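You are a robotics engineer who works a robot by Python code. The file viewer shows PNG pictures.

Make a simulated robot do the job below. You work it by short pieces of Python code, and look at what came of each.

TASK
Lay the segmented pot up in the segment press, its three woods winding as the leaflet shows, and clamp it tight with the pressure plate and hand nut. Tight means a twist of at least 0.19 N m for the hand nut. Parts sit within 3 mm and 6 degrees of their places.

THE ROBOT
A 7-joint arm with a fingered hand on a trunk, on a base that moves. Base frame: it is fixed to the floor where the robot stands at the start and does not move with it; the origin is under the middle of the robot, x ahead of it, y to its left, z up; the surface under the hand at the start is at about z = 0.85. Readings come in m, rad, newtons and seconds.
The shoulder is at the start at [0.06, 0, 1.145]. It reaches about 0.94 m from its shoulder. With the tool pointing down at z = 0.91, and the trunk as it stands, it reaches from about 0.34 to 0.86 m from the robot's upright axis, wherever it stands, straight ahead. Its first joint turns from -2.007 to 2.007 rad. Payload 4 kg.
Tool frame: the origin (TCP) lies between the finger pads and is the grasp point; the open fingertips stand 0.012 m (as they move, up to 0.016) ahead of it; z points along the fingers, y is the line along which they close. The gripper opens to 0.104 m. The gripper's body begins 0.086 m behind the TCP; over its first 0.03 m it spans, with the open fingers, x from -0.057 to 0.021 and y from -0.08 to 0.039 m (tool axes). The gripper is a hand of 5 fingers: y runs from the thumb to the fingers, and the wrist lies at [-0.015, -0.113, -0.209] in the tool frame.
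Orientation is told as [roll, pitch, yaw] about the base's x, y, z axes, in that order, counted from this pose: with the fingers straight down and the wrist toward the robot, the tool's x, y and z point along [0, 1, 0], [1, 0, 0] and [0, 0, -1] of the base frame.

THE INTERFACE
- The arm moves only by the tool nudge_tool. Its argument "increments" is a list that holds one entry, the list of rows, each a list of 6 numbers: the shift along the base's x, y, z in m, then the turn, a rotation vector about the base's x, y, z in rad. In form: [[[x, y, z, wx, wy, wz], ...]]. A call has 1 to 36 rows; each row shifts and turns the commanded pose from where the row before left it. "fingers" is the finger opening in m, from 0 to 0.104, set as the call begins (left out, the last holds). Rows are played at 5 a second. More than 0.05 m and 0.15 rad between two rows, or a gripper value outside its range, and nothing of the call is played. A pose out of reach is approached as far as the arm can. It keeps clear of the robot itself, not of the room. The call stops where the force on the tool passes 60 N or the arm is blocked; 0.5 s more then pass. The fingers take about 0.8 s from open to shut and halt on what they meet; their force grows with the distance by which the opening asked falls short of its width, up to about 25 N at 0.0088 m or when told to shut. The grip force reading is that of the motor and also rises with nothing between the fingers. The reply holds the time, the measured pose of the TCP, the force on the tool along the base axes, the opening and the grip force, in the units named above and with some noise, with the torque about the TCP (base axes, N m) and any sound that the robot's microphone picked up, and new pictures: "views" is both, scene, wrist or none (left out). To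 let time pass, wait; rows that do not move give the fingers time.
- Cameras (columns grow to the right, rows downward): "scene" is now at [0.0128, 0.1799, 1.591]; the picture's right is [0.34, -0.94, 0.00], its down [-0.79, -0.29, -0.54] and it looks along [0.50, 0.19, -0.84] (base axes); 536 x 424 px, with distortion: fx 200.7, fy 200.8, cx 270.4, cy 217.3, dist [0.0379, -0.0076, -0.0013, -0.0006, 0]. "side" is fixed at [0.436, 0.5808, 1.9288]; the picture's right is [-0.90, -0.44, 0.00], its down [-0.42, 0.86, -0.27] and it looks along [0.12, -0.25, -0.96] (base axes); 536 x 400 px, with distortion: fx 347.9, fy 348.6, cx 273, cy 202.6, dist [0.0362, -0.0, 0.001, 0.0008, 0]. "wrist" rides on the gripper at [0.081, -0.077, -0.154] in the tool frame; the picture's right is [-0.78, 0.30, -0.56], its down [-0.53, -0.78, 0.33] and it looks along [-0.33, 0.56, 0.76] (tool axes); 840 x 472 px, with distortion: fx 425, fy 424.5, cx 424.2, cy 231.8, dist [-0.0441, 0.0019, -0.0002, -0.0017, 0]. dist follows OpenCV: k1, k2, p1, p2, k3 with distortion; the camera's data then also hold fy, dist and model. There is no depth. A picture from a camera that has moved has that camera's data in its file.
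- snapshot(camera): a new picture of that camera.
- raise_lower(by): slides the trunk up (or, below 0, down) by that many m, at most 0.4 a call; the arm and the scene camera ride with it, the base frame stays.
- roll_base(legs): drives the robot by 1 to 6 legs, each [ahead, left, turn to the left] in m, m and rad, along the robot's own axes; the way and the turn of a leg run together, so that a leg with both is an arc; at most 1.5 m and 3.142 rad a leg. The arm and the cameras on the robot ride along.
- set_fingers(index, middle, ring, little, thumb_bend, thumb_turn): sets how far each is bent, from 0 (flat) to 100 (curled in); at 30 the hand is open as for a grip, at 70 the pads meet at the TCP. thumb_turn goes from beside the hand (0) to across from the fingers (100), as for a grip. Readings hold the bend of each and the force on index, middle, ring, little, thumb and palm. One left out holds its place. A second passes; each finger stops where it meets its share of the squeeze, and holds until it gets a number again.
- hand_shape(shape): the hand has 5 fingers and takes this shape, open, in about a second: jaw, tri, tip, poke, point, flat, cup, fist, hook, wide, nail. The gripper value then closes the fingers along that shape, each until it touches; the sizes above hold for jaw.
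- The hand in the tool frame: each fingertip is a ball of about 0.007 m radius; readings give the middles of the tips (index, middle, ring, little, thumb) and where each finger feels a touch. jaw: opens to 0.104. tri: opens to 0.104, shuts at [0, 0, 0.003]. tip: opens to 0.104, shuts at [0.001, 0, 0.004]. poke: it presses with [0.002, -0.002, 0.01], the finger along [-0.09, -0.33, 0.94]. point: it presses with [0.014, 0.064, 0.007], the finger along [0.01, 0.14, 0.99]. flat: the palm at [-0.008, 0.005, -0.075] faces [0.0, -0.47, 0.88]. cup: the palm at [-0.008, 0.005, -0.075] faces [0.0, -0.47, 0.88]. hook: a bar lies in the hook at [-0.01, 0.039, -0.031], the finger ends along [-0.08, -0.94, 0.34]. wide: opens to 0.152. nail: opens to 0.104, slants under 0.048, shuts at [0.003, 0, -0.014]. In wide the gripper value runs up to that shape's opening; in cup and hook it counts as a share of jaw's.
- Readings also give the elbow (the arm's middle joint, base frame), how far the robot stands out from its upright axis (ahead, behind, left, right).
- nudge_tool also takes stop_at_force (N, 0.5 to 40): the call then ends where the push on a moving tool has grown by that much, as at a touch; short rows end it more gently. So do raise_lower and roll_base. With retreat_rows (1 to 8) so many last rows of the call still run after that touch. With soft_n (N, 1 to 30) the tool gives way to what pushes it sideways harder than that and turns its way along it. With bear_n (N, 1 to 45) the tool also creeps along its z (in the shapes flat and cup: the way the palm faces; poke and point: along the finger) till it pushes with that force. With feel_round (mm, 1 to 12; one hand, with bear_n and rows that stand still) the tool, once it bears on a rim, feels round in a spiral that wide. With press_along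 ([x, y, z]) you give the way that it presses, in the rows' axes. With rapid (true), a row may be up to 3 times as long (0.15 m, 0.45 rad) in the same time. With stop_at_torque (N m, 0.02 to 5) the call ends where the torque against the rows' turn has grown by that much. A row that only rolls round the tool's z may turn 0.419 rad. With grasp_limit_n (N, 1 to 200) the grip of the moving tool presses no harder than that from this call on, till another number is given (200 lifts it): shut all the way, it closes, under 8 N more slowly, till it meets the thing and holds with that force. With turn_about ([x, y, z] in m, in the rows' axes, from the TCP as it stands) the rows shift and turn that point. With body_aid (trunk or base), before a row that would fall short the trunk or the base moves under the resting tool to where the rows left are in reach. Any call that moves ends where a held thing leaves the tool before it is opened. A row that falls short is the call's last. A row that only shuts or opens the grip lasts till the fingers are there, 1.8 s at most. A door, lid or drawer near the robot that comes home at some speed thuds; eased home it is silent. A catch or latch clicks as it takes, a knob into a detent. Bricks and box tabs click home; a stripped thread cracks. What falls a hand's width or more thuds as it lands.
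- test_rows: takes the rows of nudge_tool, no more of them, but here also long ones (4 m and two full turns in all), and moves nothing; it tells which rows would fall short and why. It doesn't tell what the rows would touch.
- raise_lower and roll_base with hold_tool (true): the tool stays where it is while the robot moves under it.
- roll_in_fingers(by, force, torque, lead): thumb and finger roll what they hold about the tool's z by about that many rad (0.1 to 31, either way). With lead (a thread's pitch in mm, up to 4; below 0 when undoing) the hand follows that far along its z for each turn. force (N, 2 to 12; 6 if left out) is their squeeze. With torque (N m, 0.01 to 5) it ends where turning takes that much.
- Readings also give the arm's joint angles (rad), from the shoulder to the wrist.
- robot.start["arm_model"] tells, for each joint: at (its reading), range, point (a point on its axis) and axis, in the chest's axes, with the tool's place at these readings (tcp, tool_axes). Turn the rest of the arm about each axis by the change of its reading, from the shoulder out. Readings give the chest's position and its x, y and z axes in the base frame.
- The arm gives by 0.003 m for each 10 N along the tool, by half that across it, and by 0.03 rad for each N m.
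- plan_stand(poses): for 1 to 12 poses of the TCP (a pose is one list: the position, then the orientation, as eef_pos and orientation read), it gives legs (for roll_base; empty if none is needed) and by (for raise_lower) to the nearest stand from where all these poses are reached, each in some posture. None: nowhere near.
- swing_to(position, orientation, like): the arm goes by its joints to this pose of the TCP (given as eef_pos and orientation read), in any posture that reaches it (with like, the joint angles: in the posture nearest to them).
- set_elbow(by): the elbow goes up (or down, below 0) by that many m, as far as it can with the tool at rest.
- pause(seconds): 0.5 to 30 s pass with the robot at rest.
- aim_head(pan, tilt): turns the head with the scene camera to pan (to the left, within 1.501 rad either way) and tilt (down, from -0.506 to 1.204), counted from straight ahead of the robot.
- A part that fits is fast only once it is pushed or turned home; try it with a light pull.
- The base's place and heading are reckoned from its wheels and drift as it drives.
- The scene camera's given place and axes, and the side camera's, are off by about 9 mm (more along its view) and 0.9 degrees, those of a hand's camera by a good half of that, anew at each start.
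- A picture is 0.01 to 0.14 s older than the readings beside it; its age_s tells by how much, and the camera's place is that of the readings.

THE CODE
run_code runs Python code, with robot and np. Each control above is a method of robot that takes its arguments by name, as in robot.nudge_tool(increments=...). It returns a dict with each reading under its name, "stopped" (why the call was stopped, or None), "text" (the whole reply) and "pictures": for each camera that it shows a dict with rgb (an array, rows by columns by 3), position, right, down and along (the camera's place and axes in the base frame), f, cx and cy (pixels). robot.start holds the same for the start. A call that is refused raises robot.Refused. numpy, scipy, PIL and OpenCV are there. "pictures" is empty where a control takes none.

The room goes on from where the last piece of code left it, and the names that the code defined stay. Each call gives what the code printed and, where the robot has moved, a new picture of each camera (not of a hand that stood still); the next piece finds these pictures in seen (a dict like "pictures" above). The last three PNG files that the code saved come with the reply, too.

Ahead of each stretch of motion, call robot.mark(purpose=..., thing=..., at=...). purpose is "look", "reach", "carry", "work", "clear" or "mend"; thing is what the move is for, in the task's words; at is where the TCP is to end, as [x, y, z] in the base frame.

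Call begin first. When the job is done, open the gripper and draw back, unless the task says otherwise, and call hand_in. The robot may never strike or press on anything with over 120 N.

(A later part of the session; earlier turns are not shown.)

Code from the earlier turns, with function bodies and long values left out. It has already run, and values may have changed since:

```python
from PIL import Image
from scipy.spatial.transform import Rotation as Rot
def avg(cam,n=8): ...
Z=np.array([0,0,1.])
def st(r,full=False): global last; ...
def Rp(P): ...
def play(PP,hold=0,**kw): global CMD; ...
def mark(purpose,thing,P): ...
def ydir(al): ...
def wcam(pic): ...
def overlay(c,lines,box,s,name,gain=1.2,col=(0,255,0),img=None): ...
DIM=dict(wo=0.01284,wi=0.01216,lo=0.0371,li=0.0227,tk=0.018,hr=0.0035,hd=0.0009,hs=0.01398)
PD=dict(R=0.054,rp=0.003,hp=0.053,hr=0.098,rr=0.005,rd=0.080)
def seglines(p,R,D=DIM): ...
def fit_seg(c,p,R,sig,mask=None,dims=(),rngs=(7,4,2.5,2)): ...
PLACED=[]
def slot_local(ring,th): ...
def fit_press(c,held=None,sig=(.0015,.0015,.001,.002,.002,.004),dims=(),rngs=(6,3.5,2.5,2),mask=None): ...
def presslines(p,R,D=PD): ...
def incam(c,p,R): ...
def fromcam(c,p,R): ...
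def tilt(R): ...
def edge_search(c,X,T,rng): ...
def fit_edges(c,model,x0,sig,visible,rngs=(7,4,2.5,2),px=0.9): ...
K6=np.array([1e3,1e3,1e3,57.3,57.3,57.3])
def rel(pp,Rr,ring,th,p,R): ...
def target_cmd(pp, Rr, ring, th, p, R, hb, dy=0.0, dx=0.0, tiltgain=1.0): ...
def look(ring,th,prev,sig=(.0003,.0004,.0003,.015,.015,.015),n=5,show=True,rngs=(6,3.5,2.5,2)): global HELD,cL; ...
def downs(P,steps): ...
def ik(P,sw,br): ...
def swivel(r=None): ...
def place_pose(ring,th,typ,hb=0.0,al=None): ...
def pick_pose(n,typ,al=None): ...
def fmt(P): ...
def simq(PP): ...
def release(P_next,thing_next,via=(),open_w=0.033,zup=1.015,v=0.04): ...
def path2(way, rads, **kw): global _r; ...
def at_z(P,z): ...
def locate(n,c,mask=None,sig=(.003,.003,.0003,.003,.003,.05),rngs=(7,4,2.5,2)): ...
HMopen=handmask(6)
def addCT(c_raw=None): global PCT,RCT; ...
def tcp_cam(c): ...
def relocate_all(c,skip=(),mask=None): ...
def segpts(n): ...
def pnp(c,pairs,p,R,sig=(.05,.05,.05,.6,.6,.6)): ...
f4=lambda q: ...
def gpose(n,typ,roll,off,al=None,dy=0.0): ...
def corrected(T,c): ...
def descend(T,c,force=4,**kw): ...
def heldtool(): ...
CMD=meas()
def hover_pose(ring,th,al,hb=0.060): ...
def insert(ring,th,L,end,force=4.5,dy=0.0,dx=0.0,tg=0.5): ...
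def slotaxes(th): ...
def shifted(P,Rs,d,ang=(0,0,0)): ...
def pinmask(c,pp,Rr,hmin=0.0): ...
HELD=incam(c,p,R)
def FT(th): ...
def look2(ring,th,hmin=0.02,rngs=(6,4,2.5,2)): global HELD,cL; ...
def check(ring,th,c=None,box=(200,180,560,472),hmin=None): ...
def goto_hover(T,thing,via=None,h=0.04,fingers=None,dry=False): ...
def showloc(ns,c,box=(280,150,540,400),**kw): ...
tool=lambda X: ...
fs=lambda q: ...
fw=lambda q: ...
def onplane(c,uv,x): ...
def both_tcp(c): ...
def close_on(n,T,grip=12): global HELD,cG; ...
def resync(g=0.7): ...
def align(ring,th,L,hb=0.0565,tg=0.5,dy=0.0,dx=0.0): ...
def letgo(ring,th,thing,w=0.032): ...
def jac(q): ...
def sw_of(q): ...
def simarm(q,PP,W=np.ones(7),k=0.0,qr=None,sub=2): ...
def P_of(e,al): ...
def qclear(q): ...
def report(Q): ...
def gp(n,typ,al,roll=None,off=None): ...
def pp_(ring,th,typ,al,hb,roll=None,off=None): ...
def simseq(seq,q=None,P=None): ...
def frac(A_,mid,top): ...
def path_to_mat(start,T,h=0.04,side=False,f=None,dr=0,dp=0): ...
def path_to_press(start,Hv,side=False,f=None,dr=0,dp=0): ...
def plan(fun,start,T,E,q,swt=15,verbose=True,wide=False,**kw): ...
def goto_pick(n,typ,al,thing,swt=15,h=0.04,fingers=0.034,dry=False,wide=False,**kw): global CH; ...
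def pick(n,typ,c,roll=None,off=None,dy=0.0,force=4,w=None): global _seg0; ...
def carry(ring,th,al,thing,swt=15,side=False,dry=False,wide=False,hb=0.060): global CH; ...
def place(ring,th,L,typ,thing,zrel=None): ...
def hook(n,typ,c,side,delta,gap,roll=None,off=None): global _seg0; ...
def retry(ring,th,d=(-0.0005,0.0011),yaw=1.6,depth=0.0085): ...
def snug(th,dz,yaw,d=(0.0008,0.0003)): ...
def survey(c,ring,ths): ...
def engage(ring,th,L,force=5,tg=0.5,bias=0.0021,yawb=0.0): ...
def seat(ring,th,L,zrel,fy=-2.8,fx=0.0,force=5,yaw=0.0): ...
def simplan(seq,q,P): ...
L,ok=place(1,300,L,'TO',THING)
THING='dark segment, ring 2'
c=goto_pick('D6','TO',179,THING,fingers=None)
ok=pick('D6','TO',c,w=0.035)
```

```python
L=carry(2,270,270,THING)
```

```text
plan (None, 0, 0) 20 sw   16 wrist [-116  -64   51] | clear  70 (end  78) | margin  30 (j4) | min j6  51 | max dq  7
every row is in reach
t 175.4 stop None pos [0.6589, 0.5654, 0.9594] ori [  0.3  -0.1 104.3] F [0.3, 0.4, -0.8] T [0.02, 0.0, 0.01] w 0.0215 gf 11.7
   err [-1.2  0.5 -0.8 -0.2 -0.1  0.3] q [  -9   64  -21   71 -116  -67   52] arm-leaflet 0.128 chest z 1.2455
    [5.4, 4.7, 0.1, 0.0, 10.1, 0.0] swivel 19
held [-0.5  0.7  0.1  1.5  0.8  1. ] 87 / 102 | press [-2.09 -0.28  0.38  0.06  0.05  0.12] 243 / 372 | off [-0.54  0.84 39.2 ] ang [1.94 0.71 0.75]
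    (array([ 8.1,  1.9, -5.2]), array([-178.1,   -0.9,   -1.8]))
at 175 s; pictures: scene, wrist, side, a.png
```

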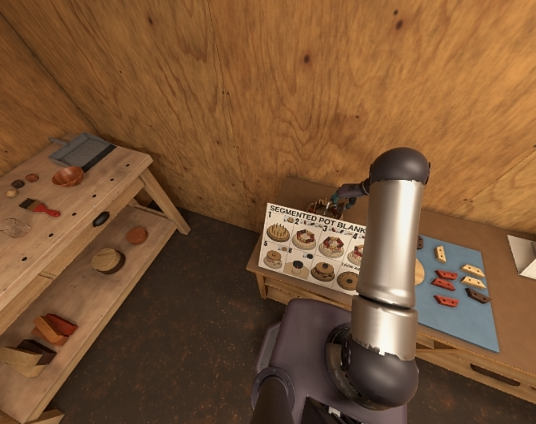

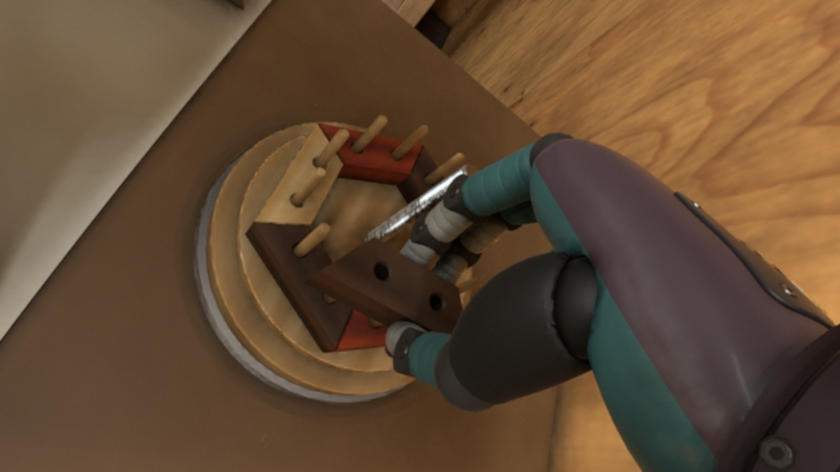

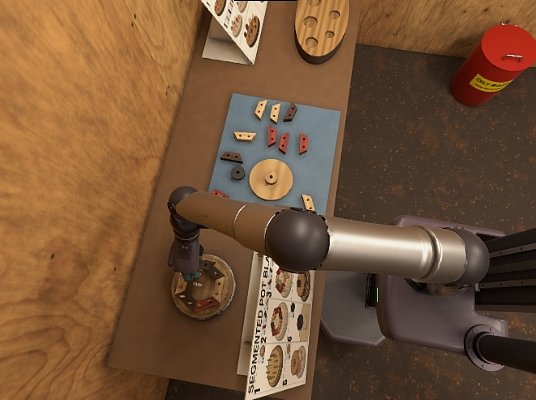

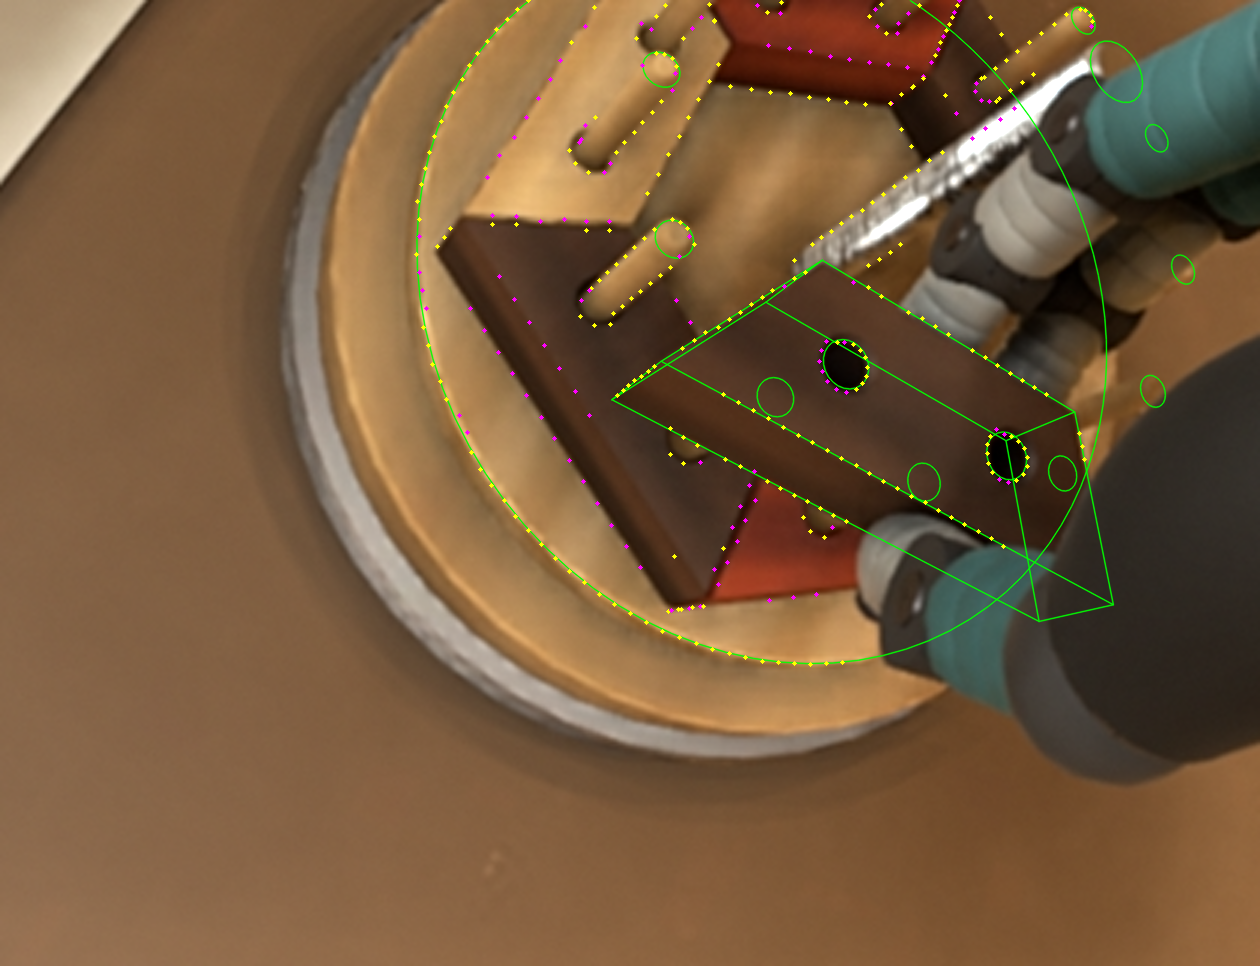

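```python
def rel(pp,Rr,ring,th,p,R):
    ps,Rs=slot_local(ring,th); ps=pp+Rr@ps; Rs=Rr@Rs
    return Rs.T@(p-R@Z*0.018-ps)*1e3+Z*18*ring, np.degrees(Rot.from_matrix(Rs.T@R).as_rotvec())
L=look(2,270,HELD,show=False)
L,ok=place(2,270,L,'TO',THING); print(ok)
```

```text
held [-0.   0.  -0.   0.1  0.2 -0. ] 87 / 102 | press [-2.1  -0.31  0.41  0.06  0.05  0.12] 249 / 374 | off [-0.65  0.85 57.18] ang [2.05 0.93 0.71]
   corr [-0.6  0.  -0.9 -0.7 -0.5 -1. ]
t 177.8 stop None pos [0.6588, 0.5659, 0.9462] ori [  0.7  -1.1 104.1] F [-0.2, 4.8, 1.0] T [0.05, -0.02, 0.01] w 0.0211 gf 11.9
   err [-1.2  2.7  0.8  0.3 -0.   0.3] q [  -8   66  -21   70 -115  -67   51] arm-leaflet 0.12 chest z 1.2453
   F,T (array([ 0.6, -4. ,  1.5]), array([-0.04,  0.03,  0.01])) [6.8, 6.3, 0.0, 0.1, 9.2, 0.0] swivel 19
held [ 0.1 -0.9  0.2 -0.1 -0.3 -0.3] 62 / 71 | off [ 0.56  0.39 44.95] ang [ 0.8   0.19 -0.09]
   side step [ 0.2 -0.5  0. ]
t 180.2 stop None pos [0.657, 0.5661, 0.9206] ori [  0.7  -1.  104.1] F [-0.7, 3.5, 2.1] T [0.05, 0.02, -0.04] w 0.0211 gf 12.2
   err [-2.6  2.4  0.1  0.3 -0.   0.4] q [  -8   69  -20   69 -114  -66   50] arm-leaflet 0.105 chest z 1.2453
   F,T (array([-0.3, -3.6,  2.1]), array([-0.05, -0.01, -0.04])) [6.9, 6.2, 0.0, 0.0, 9.4, 0.0]
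held [-0.2  0.3  0.6  0.3 -0.2 -0. ] 55 / 58 | off [ 0.55  0.82 21.4 ] ang [ 1.23  0.01 -0.13]
t 182.6 stop None pos [0.6584, 0.5636, 0.9197] ori [  0.7  -1.  103.8] F [0.3, 0.1, -0.3] T [-0.01, -0.04, 0.0] w 0.0314 gf 0.1
   err [-1.2 -0.1 -0.8 -0.  -0.   0.4] q [  -8   69  -20   69 -114  -66   50] arm-leaflet 0.105 chest z 1.2453
    [0.4, 0.4, 0.0, 0.0, 0.0, 0.0] [ 0.1 -1.2  0.2]
seat [0.22 0.3  0.63] [ 0.49 -0.06 -0.06] 40 / 46
True
at 183 s; pictures: scene, wrist, side, a.png
```

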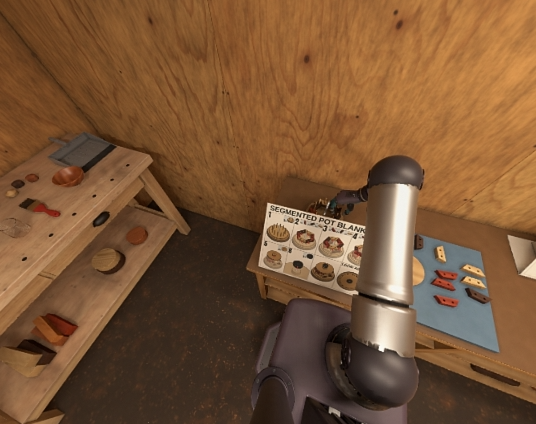

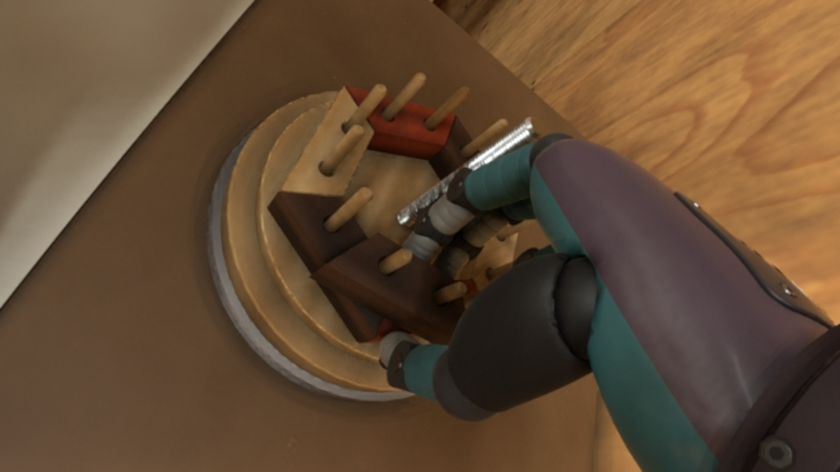

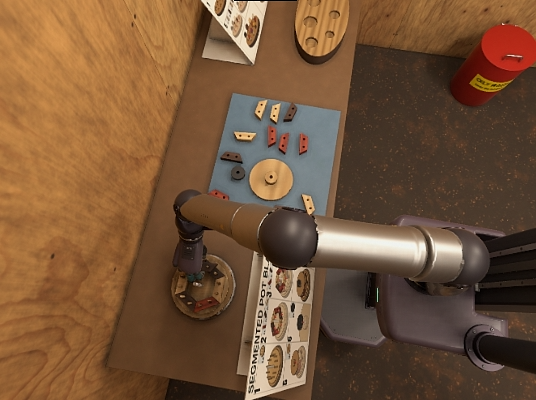

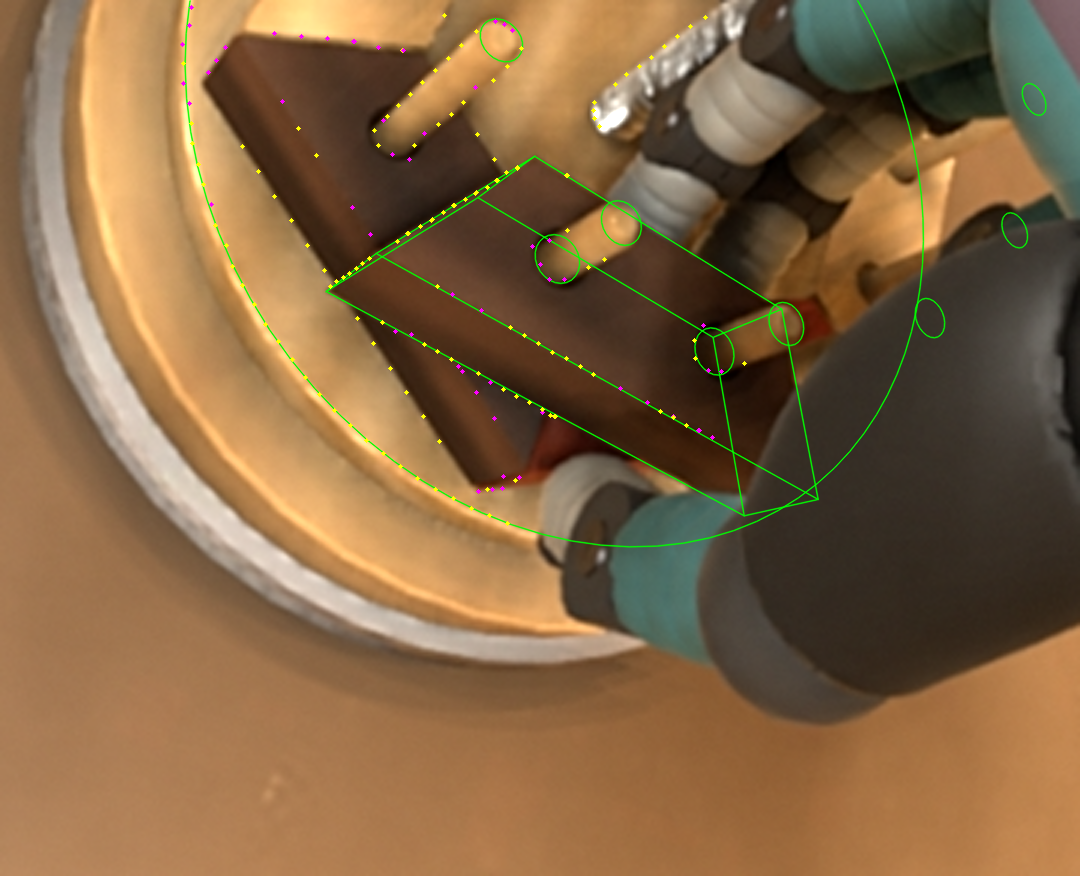

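```python
_ptm=path_to_mat
PRE=np.zeros(6)
def path_to_mat(start,T,**kw):
    if not PRE.any(): return _ptm(start,T,**kw)
    return np.vstack([start,_ptm(start+PRE,T,**kw)])
def setpre():
    # step off a finger that still brushes the placed segment
    global PRE
    f=last['finger forces']; y=ydir(CMD[3]); PRE=np.zeros(6)
    if max(f[0],f[1])>0.2: PRE[:3]=y*0.0018+Z*0.0005
    elif f[4]>0.2: PRE[:3]=-y*0.0018+Z*0.0005
    print('pre',np.round(PRE*1e3,1))
setpre()
THING='red segment, ring 2'
c=goto_pick('R3','TI',186,THING,fingers=None)
if c is not None: relocate_all(c,skip=('R3',))
```

```text
pre [-0.4  1.7  0.5  0.   0.   0. ]
plan (None, 0, 0) 23 sw   29 wrist [-67 -53  23] | clear  69 (end 182) | margin  43 (j6) | min j6  52 | max dq  4
every row is in reach
t 188.3 stop None pos [0.5533, 0.0754, 0.9235] ori [-10.    0.2  21.9] F [-0.3, 0.1, -0.4] T [-0.01, 0.03, -0.01] w 0.031 gf 0.0
   err [-0.8 -0.7  0.  -0.1 -0.   0.2] q [ 34  59 -32 106 -72 -52  27] arm-leaflet 0.255 chest z 1.244
    swivel 29
R3 moved [-0.2 -0.2  0. ] 95 / 98 OK
at 188 s; pictures: scene, wrist, side, a.png
```

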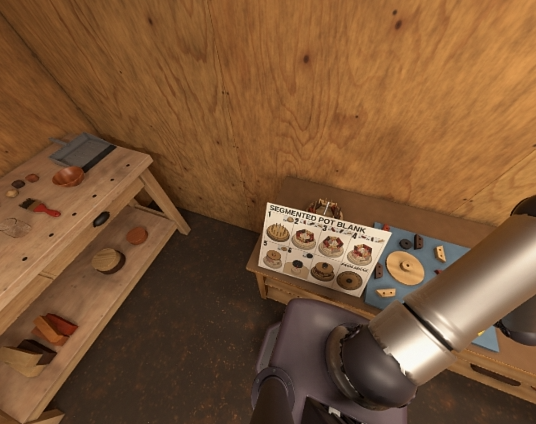

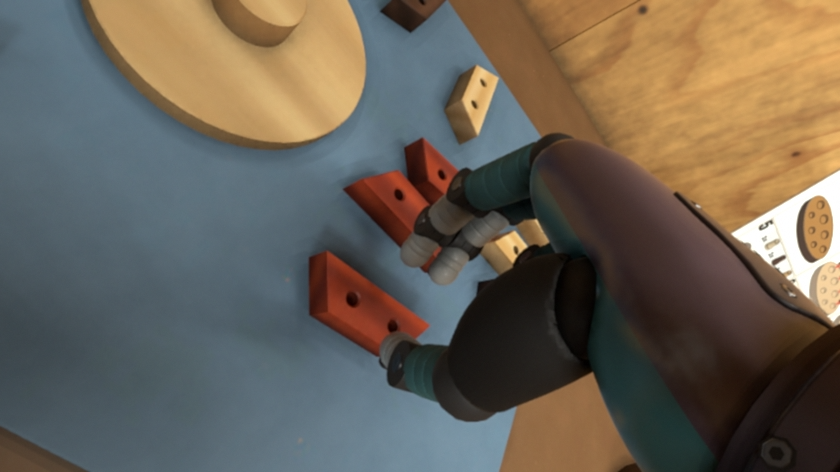

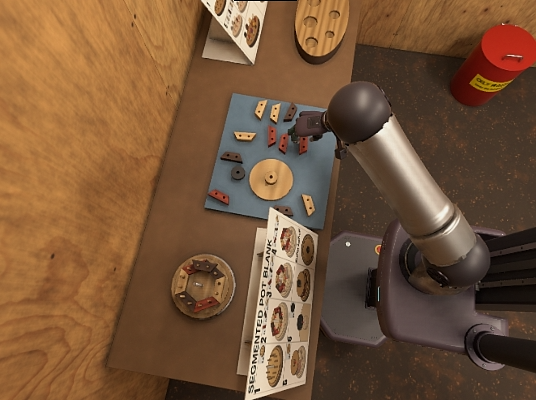

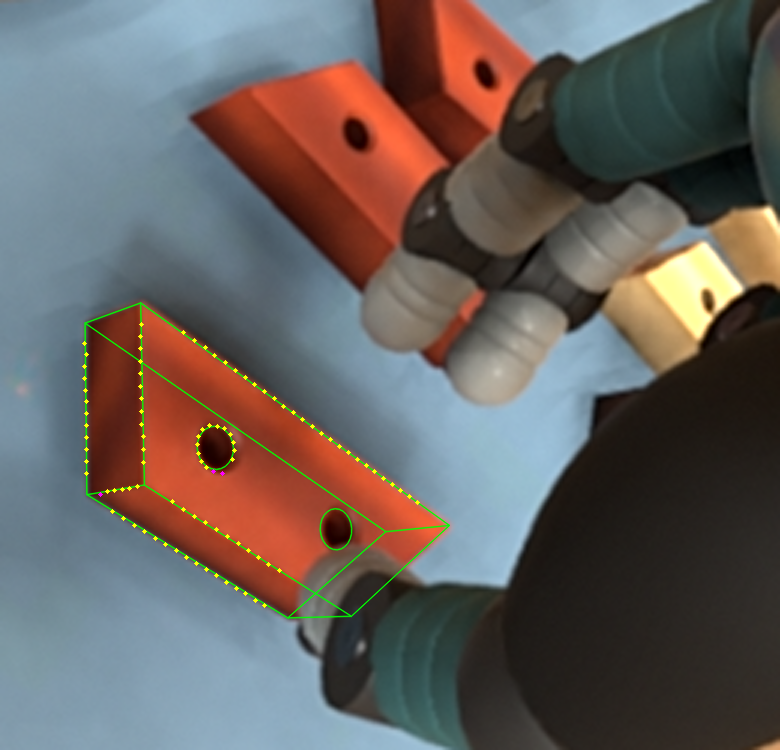

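```python
ok=pick('R3','TI',c,w=0.035); print(ok)
if ok: L=carry(2,330,150,THING)
```

```text
t 190.7 stop None pos [0.5551, 0.0763, 0.8829] ori [-10.    0.2  21.9] F [-0.7, 0.4, -0.9] T [-0.01, 0.0, -0.02] w 0.0339 gf 0.0
   err [ 0.1 -0.3  0.4 -0.1 -0.   0.2] q [ 35  65 -30 103 -67 -52  23] arm-leaflet 0.239 chest z 1.244
    [0.1, 0.0, 0.0, 0.1, 0.0, 0.1]
R3 moved [ 0.3 -1.1  0.2] 52 / 57 OK
   off target [-0.2  0.2  0.5]
t 192.5 stop None pos [0.5552, 0.0765, 0.8828] ori [-10.    0.2  21.9] F [0.4, -0.2, -0.5] T [0.0, 0.0, -0.01] w 0.02 gf 12.4
   err [ 0.2 -0.1  0.3 -0.1 -0.   0.2] q [ 35  65 -30 103 -67 -52  23] arm-leaflet 0.239 chest z 1.244
    [5.5, 6.0, 0.1, 0.1, 11.6, 0.0]
   in hand [-0.5  0.5  1.   0.  -0.2 -0.9] 74 / 87 (array([-5. ,  0.2, -3.1]), array([-180. ,   -9.8, -179.4]))
True
plan (None, 0, 0) 22 sw    7 wrist [-52  34  93] | clear  33 (end  77) | margin  38 (j4) | min j6   2 | max dq  8
every row is in reach
t 197.9 stop None pos [0.6882, 0.6069, 0.9627] ori [ -9.9   0.2 -14. ] F [-0.4, -0.2, -0.5] T [0.02, -0.05, -0.03] w 0.0201 gf 11.7
   err [-0.6  0.4  1.4  0.1  0.   0. ] q [-24  58  -6  79 -52  37  90] arm-leaflet 0.103 chest z 1.2444
    [5.2, 5.7, 0.0, 0.0, 10.8, 0.0] swivel 5
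held [ 0.2 -0.1  0.3 -0.1 -0.2 -0.1] 73 / 87 | press [-0.04 -0.04  0.57  0.03 -0.05 -0.02] 170 / 297 | off [-0.7   0.67 60.31] ang [-0.09 -0.27  0.01]
    (array([-5.2,  0.1, -3.4]), array([ 180. ,   -9.7, -179.4]))
at 198 s; pictures: scene, wrist, side, a.png
```

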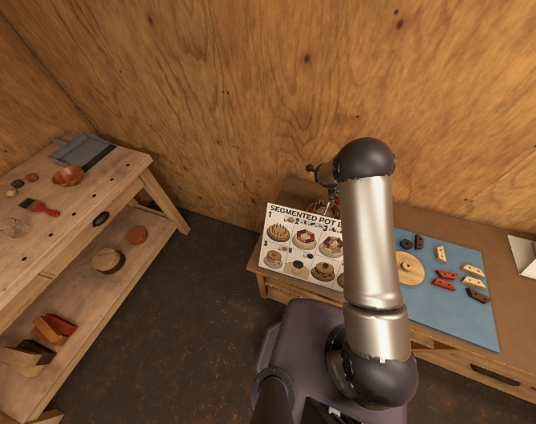

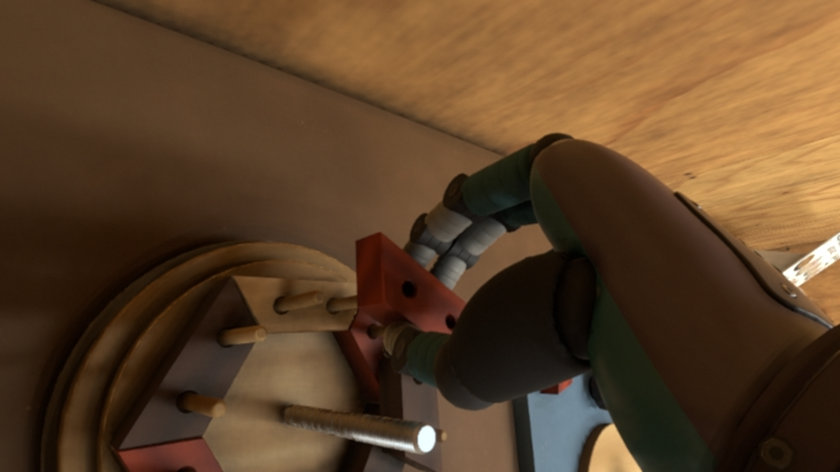

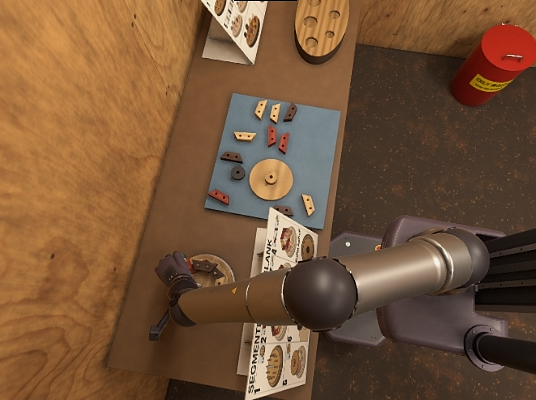

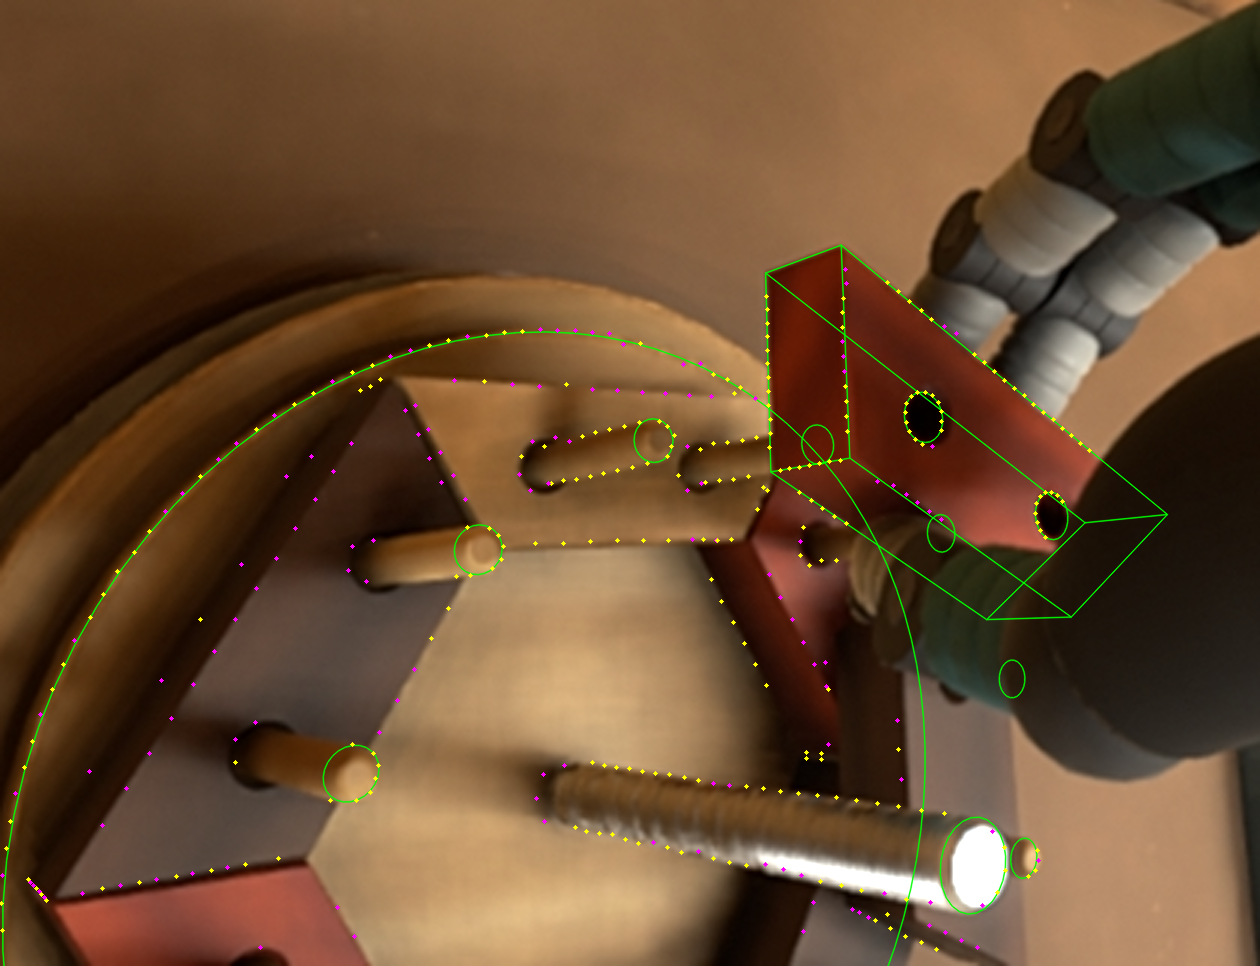

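```python
L,ok=place(2,330,L,'TI',THING); print(ok)
```

```text
corr [-0.5 -0.6 -2.8 -0.  -0.1 -0. ]
t 200.5 stop None pos [0.6891, 0.6047, 0.9435] ori [ -9.7   0.3 -14. ] F [-3.6, 2.0, 1.3] T [0.0, 0.01, -0.05] w 0.019 gf 12.5
   err [-0.9 -0.7 -0.   0.1 -0.   0.3] q [-25  61  -7  78 -53  36  91] arm-leaflet 0.092 chest z 1.2435
   F,T (array([-0.4, -4.3,  1.5]), array([-0.01, -0.  , -0.05])) [4.6, 4.7, 0.1, 0.0, 12.8, 0.1] swivel 6
held [ 0.4 -0.8  0.1  0.4 -0.3  0.1] 53 / 56 | off [ 0.23  0.31 42.39] ang [ 0.27 -0.3   0.1 ]
   side step [-0.1 -0.7  0. ]
t 202.8 stop None pos [0.6889, 0.6051, 0.9206] ori [ -9.8   0.2 -14.1] F [-0.9, 2.4, -0.1] T [0.0, -0.01, 0.01] w 0.0192 gf 11.9
   err [-0.5 -0.6 -0.6  0.   0.1  0.1] q [-25  64  -8  77 -53  34  93] arm-leaflet 0.078 chest z 1.245
   F,T (array([-2.1, -1.5, -0.1]), array([0.01, 0.  , 0.01])) [5.7, 5.4, 0.0, 0.1, 11.9, 0.0]
held [-0.4 -0.1  0.4  0.  -0.1 -0.2] 57 / 64 | off [-0.05 -0.   20.81] ang [ 0.36 -0.31 -0.07]
t 204.4 stop None pos [0.6869, 0.6053, 0.9215] ori [ -9.8   0.2 -14.1] F [-0.7, -0.4, -0.2] T [0.03, -0.01, 0.01] w 0.03 gf 0.0
   err [-2.5 -0.4  0.3  0.   0.1  0.1] q [-25  64  -8  77 -53  34  93] arm-leaflet 0.078 chest z 1.245
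    [0.1, 0.0, 0.0, 0.0, 0.0, 0.1] [-0.8  0.1  0.5]
seat [0.46 0.13 2.36] [ 0.24 -0.24 -0.06] 25 / 26
True
at 204 s; pictures: scene, wrist, side, a.png
```

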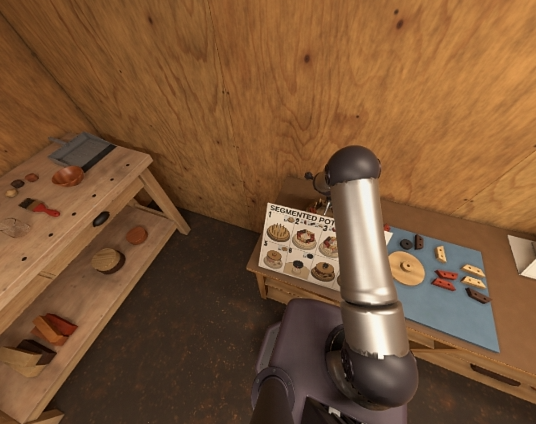

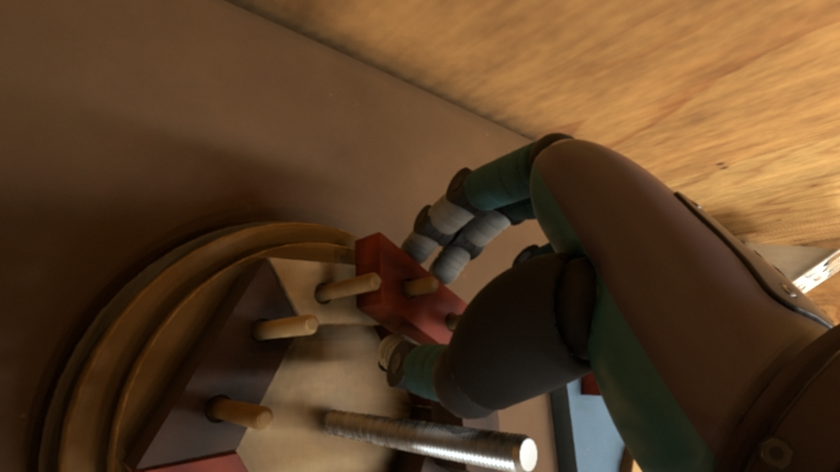

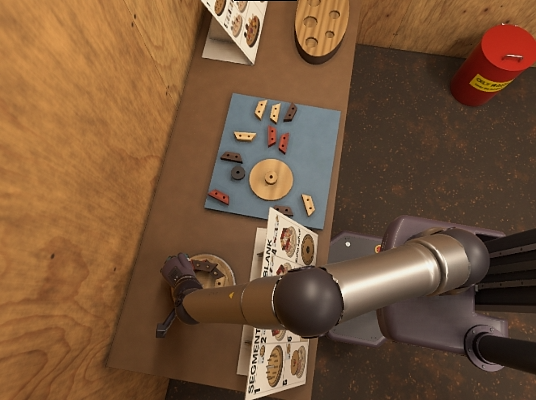

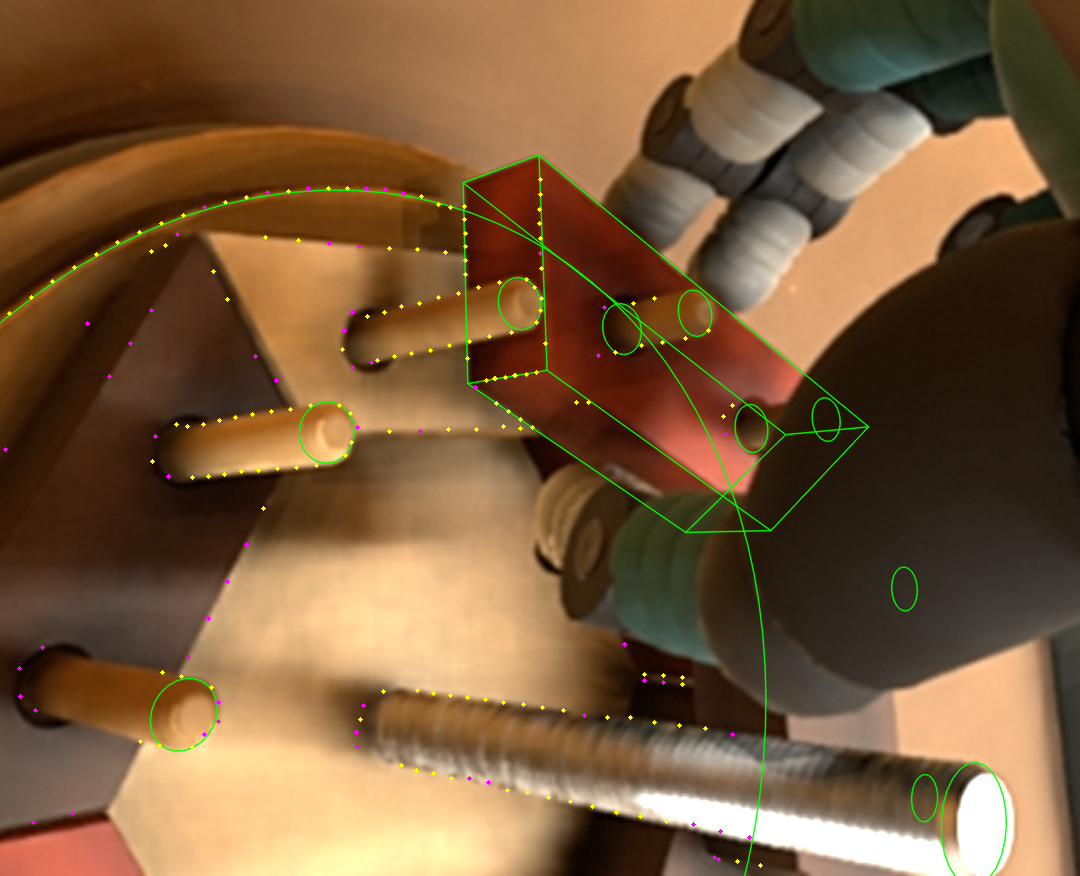

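```python
c=wcam(avg('wrist',10))
pp,Rr,Dp,ip=fit_press(c,None,sig=(.003,.003,.0006,.002,.002,.003),mask=HMopen); print(np.round(ip['x']*K6,2),ip['good'],ip['n'])
ps,Rs_=slot_local(2,330)
for mk in (pinmask(c,pp,Rr,0.036)|HMopen, HMopen):
    p,R,D,i1=fit_seg(c,pp+Rr@ps,Rr@Rs_,[.0007,.0007,.003,.01,.01,.02],mk,rngs=(6,4,2.5,2))
    d,an=rel(pp,Rr,2,330,p,R); print('seat',np.round(d-Z*18,2),np.round(an,2),i1['good'],'/',i1['n'])
box=(290,210,490,370)
a=overlay(c,presslines(pp,Rr,Dp)+seglines(pp+Rr@ps,Rr@Rs_),box,5,None,1.9); Image.fromarray(a).save('a.png')
a=overlay(c,[],box,5,None,2.2); Image.fromarray(a).save('b.png')
```

```text
[-1.33 -0.63  0.26  0.1  -0.03 -0.16] 160 219
seat [0.46 0.14 2.32] [ 0.25 -0.25 -0.07] 24 / 26
seat [0.56 0.31 2.03] [ 0.31 -0.29  0.04] 44 / 51
at 204 s; pictures: a.png, b.png
```

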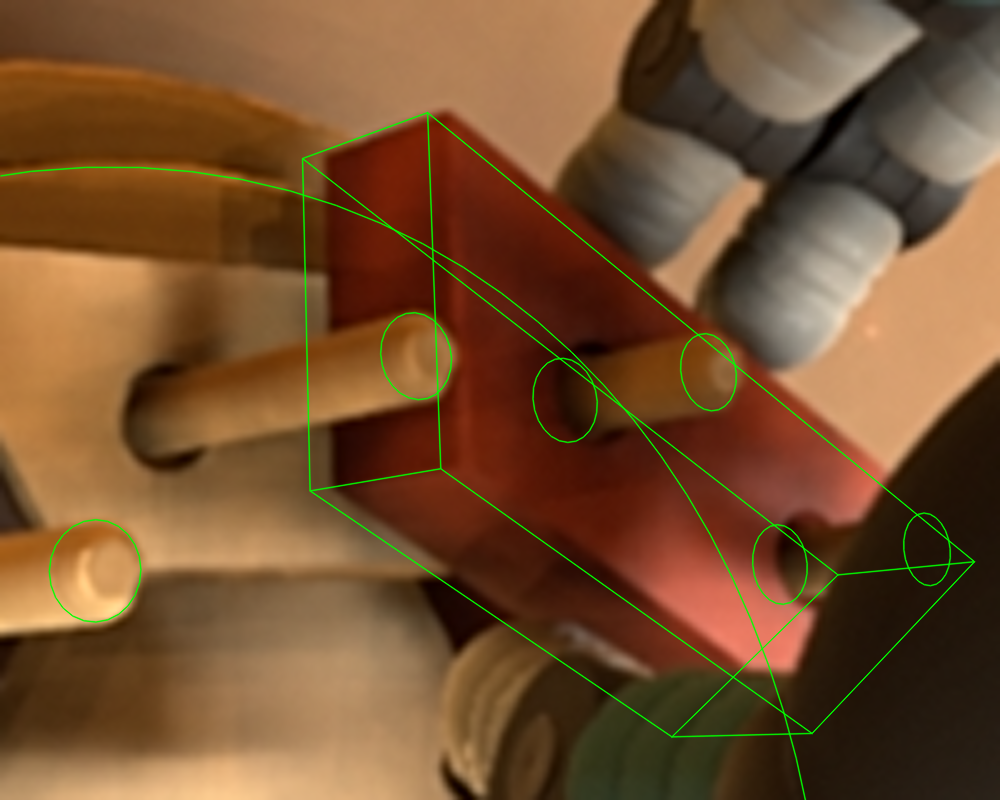

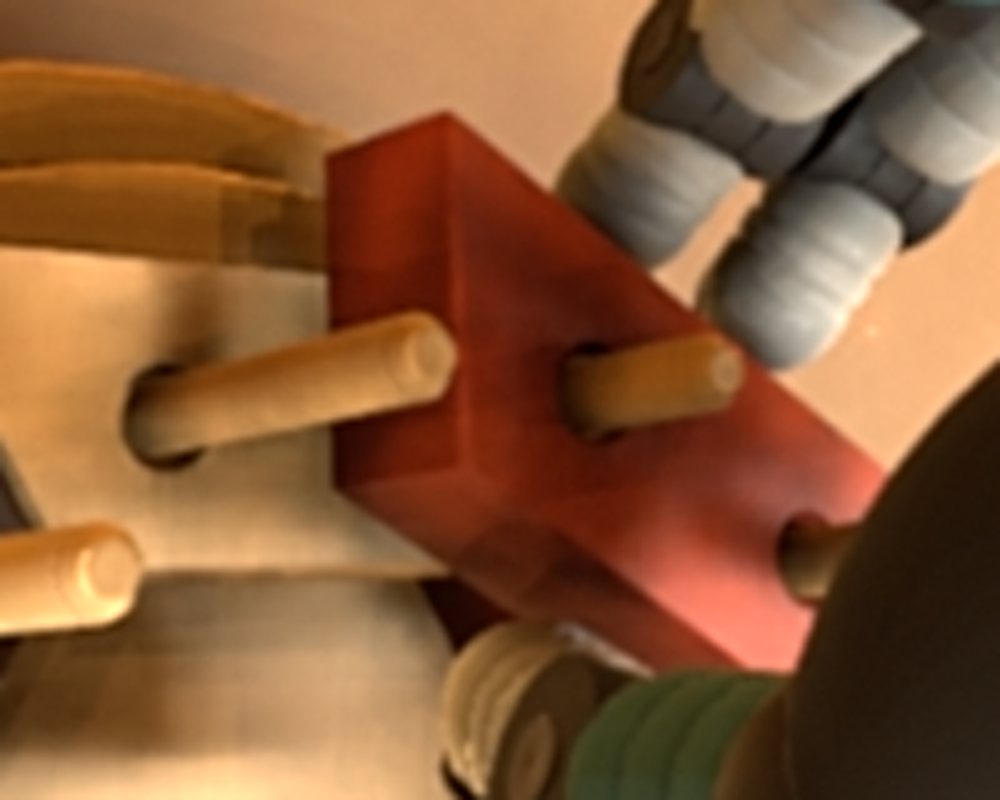

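```python
resync(); mark('mend',THING,at_z(CMD,CMD[2]-0.003))
r=play(np.array([CMD,CMD]),hold=1,fingers=0.0,grasp_limit_n=12); print(r['finger forces'],FT(330))
r=play(np.array(downs(CMD,[0.0012,0.0012,0.0012,0.001])),stop_at_force=5,hold=1); print(r['finger forces'],FT(330))
PLACED.remove((2,330))
L=look2(2,330,0.04)
```

```text
t 206.2 stop None pos [0.687, 0.6052, 0.9213] ori [ -9.8   0.2 -14.2] F [1.3, -0.7, -1.0] T [-0.06, 0.0, -0.02] w 0.0184 gf 12.6
   err [-0.7 -0.2 -0.1 -0.1  0.1  0.1] q [-25  64  -8  77 -53  34  93] arm-leaflet 0.077 chest z 1.245
[7.7, 4.9, 0.1, 0.0, 12.2, 0.1] (array([-0.1,  0.2, -0.1]), array([ 0.02, -0.06, -0.02]))
t 207.7 stop stopped in row 5: the force on the tool changed by as much as was asked; the commanded pose now lies on the row's line, as far along as the tool got pos [0.6891, 0.6056, 0.9205] ori [ -9.8   0.2 -14.2] F [-0.5, 0.2, 2.1] T [-0.03, -0.02, -0.1] w 0.0186 gf 12.1
t: 207.7
   err [ 1.4  0.2  3.7 -0.1  0.1  0.1] q [-25  64  -8  77 -53  34  93] arm-leaflet 0.078 chest z 1.2449
[7.3, 4.8, 0.0, 0.0, 13.2, 0.1] (array([-0.1, -0.5,  2.1]), array([ 0.03, -0.02, -0.1 ]))
held [-0.5 -0.7  0.9 -0.5 -0.4  1.5] 47 / 55 | off [ 0.48 -0.07 19.78] ang [-0.33 -1.05  1.36]
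at 208 s; pictures: scene, wrist, side, a.png
```

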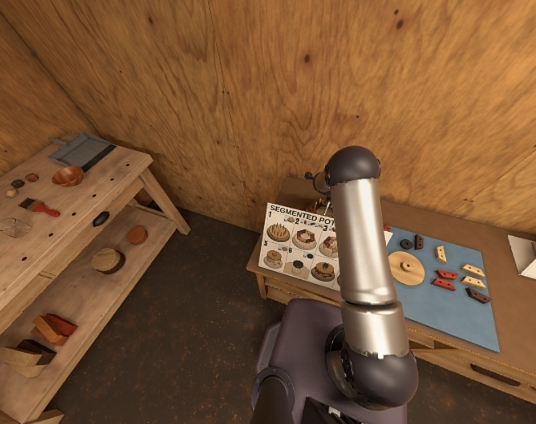

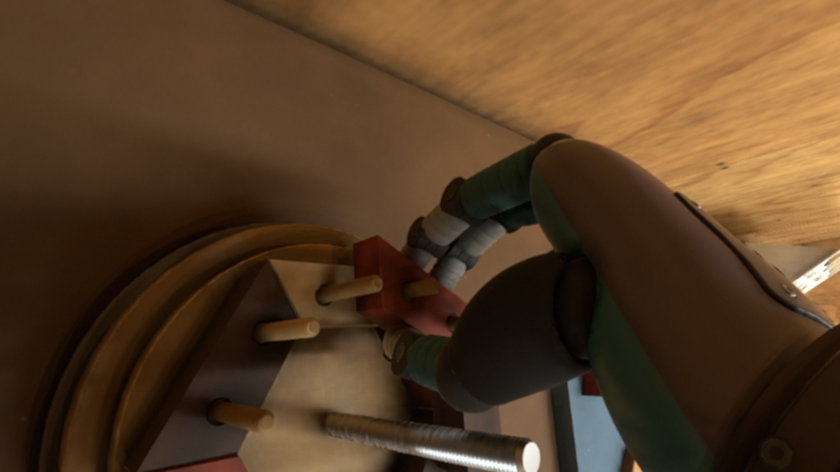

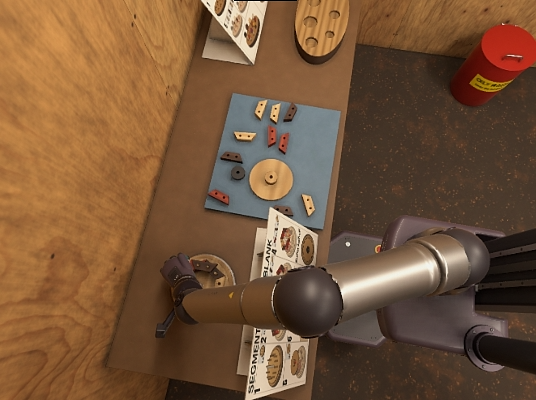

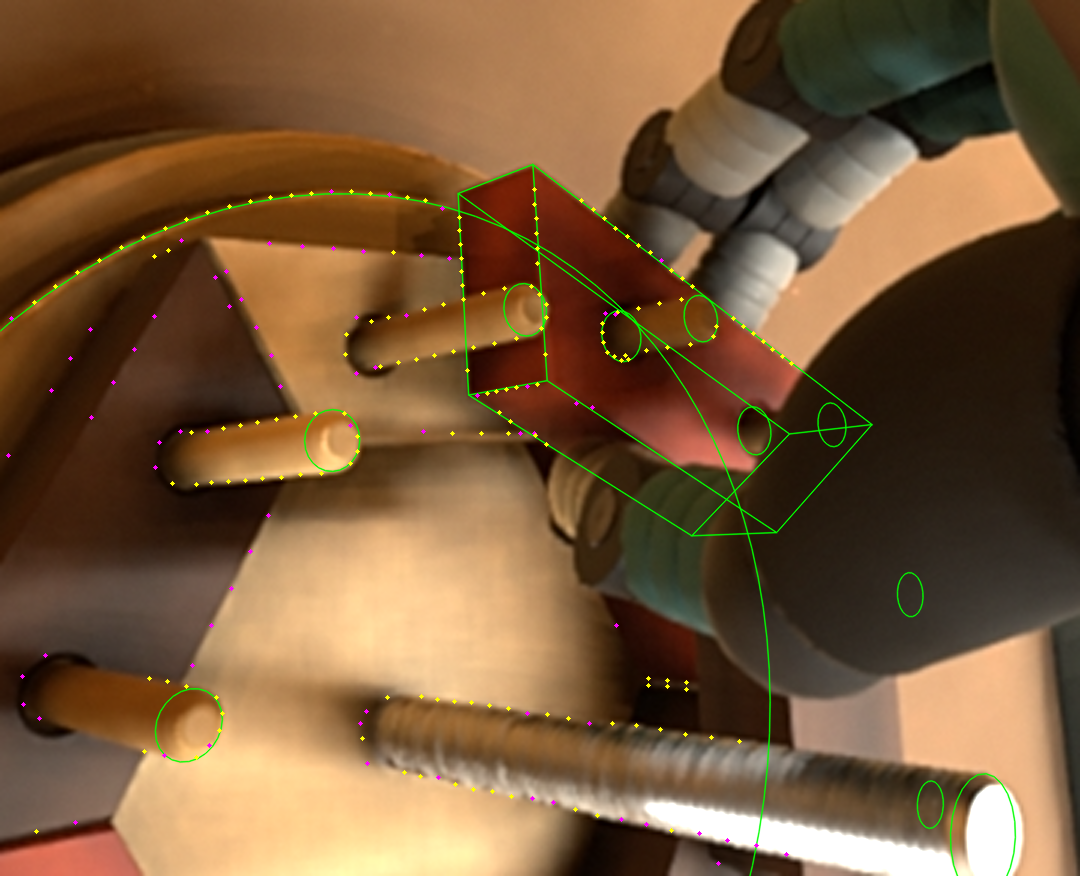

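```python
print(DIM,PD)
c=wcam(avg('wrist',10))
pp,Rr,Dp,ip=fit_press(c,fromcam(c,*HELD),sig=(.003,.003,.0006,.002,.002,.003)); print(np.round(ip['x']*K6,2),ip['good'],ip['n'])
box=(220,230,480,472); ls=[]
for rg,th in [(1,0),(1,300),(1,60),(2,270)]:
    ps,Rs_=slot_local(rg,th); ls+=seglines(pp+Rr@ps,Rr@Rs_)
Image.fromarray(overlay(c,ls,box,4,None,2.5)).save('a.png'); Image.fromarray(overlay(c,[],box,4,None,3)).save('b.png')
```

```text
{'wo': 0.01295, 'wi': 0.01192, 'lo': 0.03723, 'li': 0.0229, 'tk': 0.0181, 'hr': 0.0035, 'hd': 0.00065, 'hs': 0.01397} {'R': 0.054, 'rp': 0.003, 'hp': 0.0535, 'hr': 0.0985, 'rr': 0.005, 'rd': 0.0775, 'rf': 0.002}
[-1.67 -0.02 -0.27  0.07 -0.05 -0.11] 146 208
at 208 s; pictures: a.png, b.png
```

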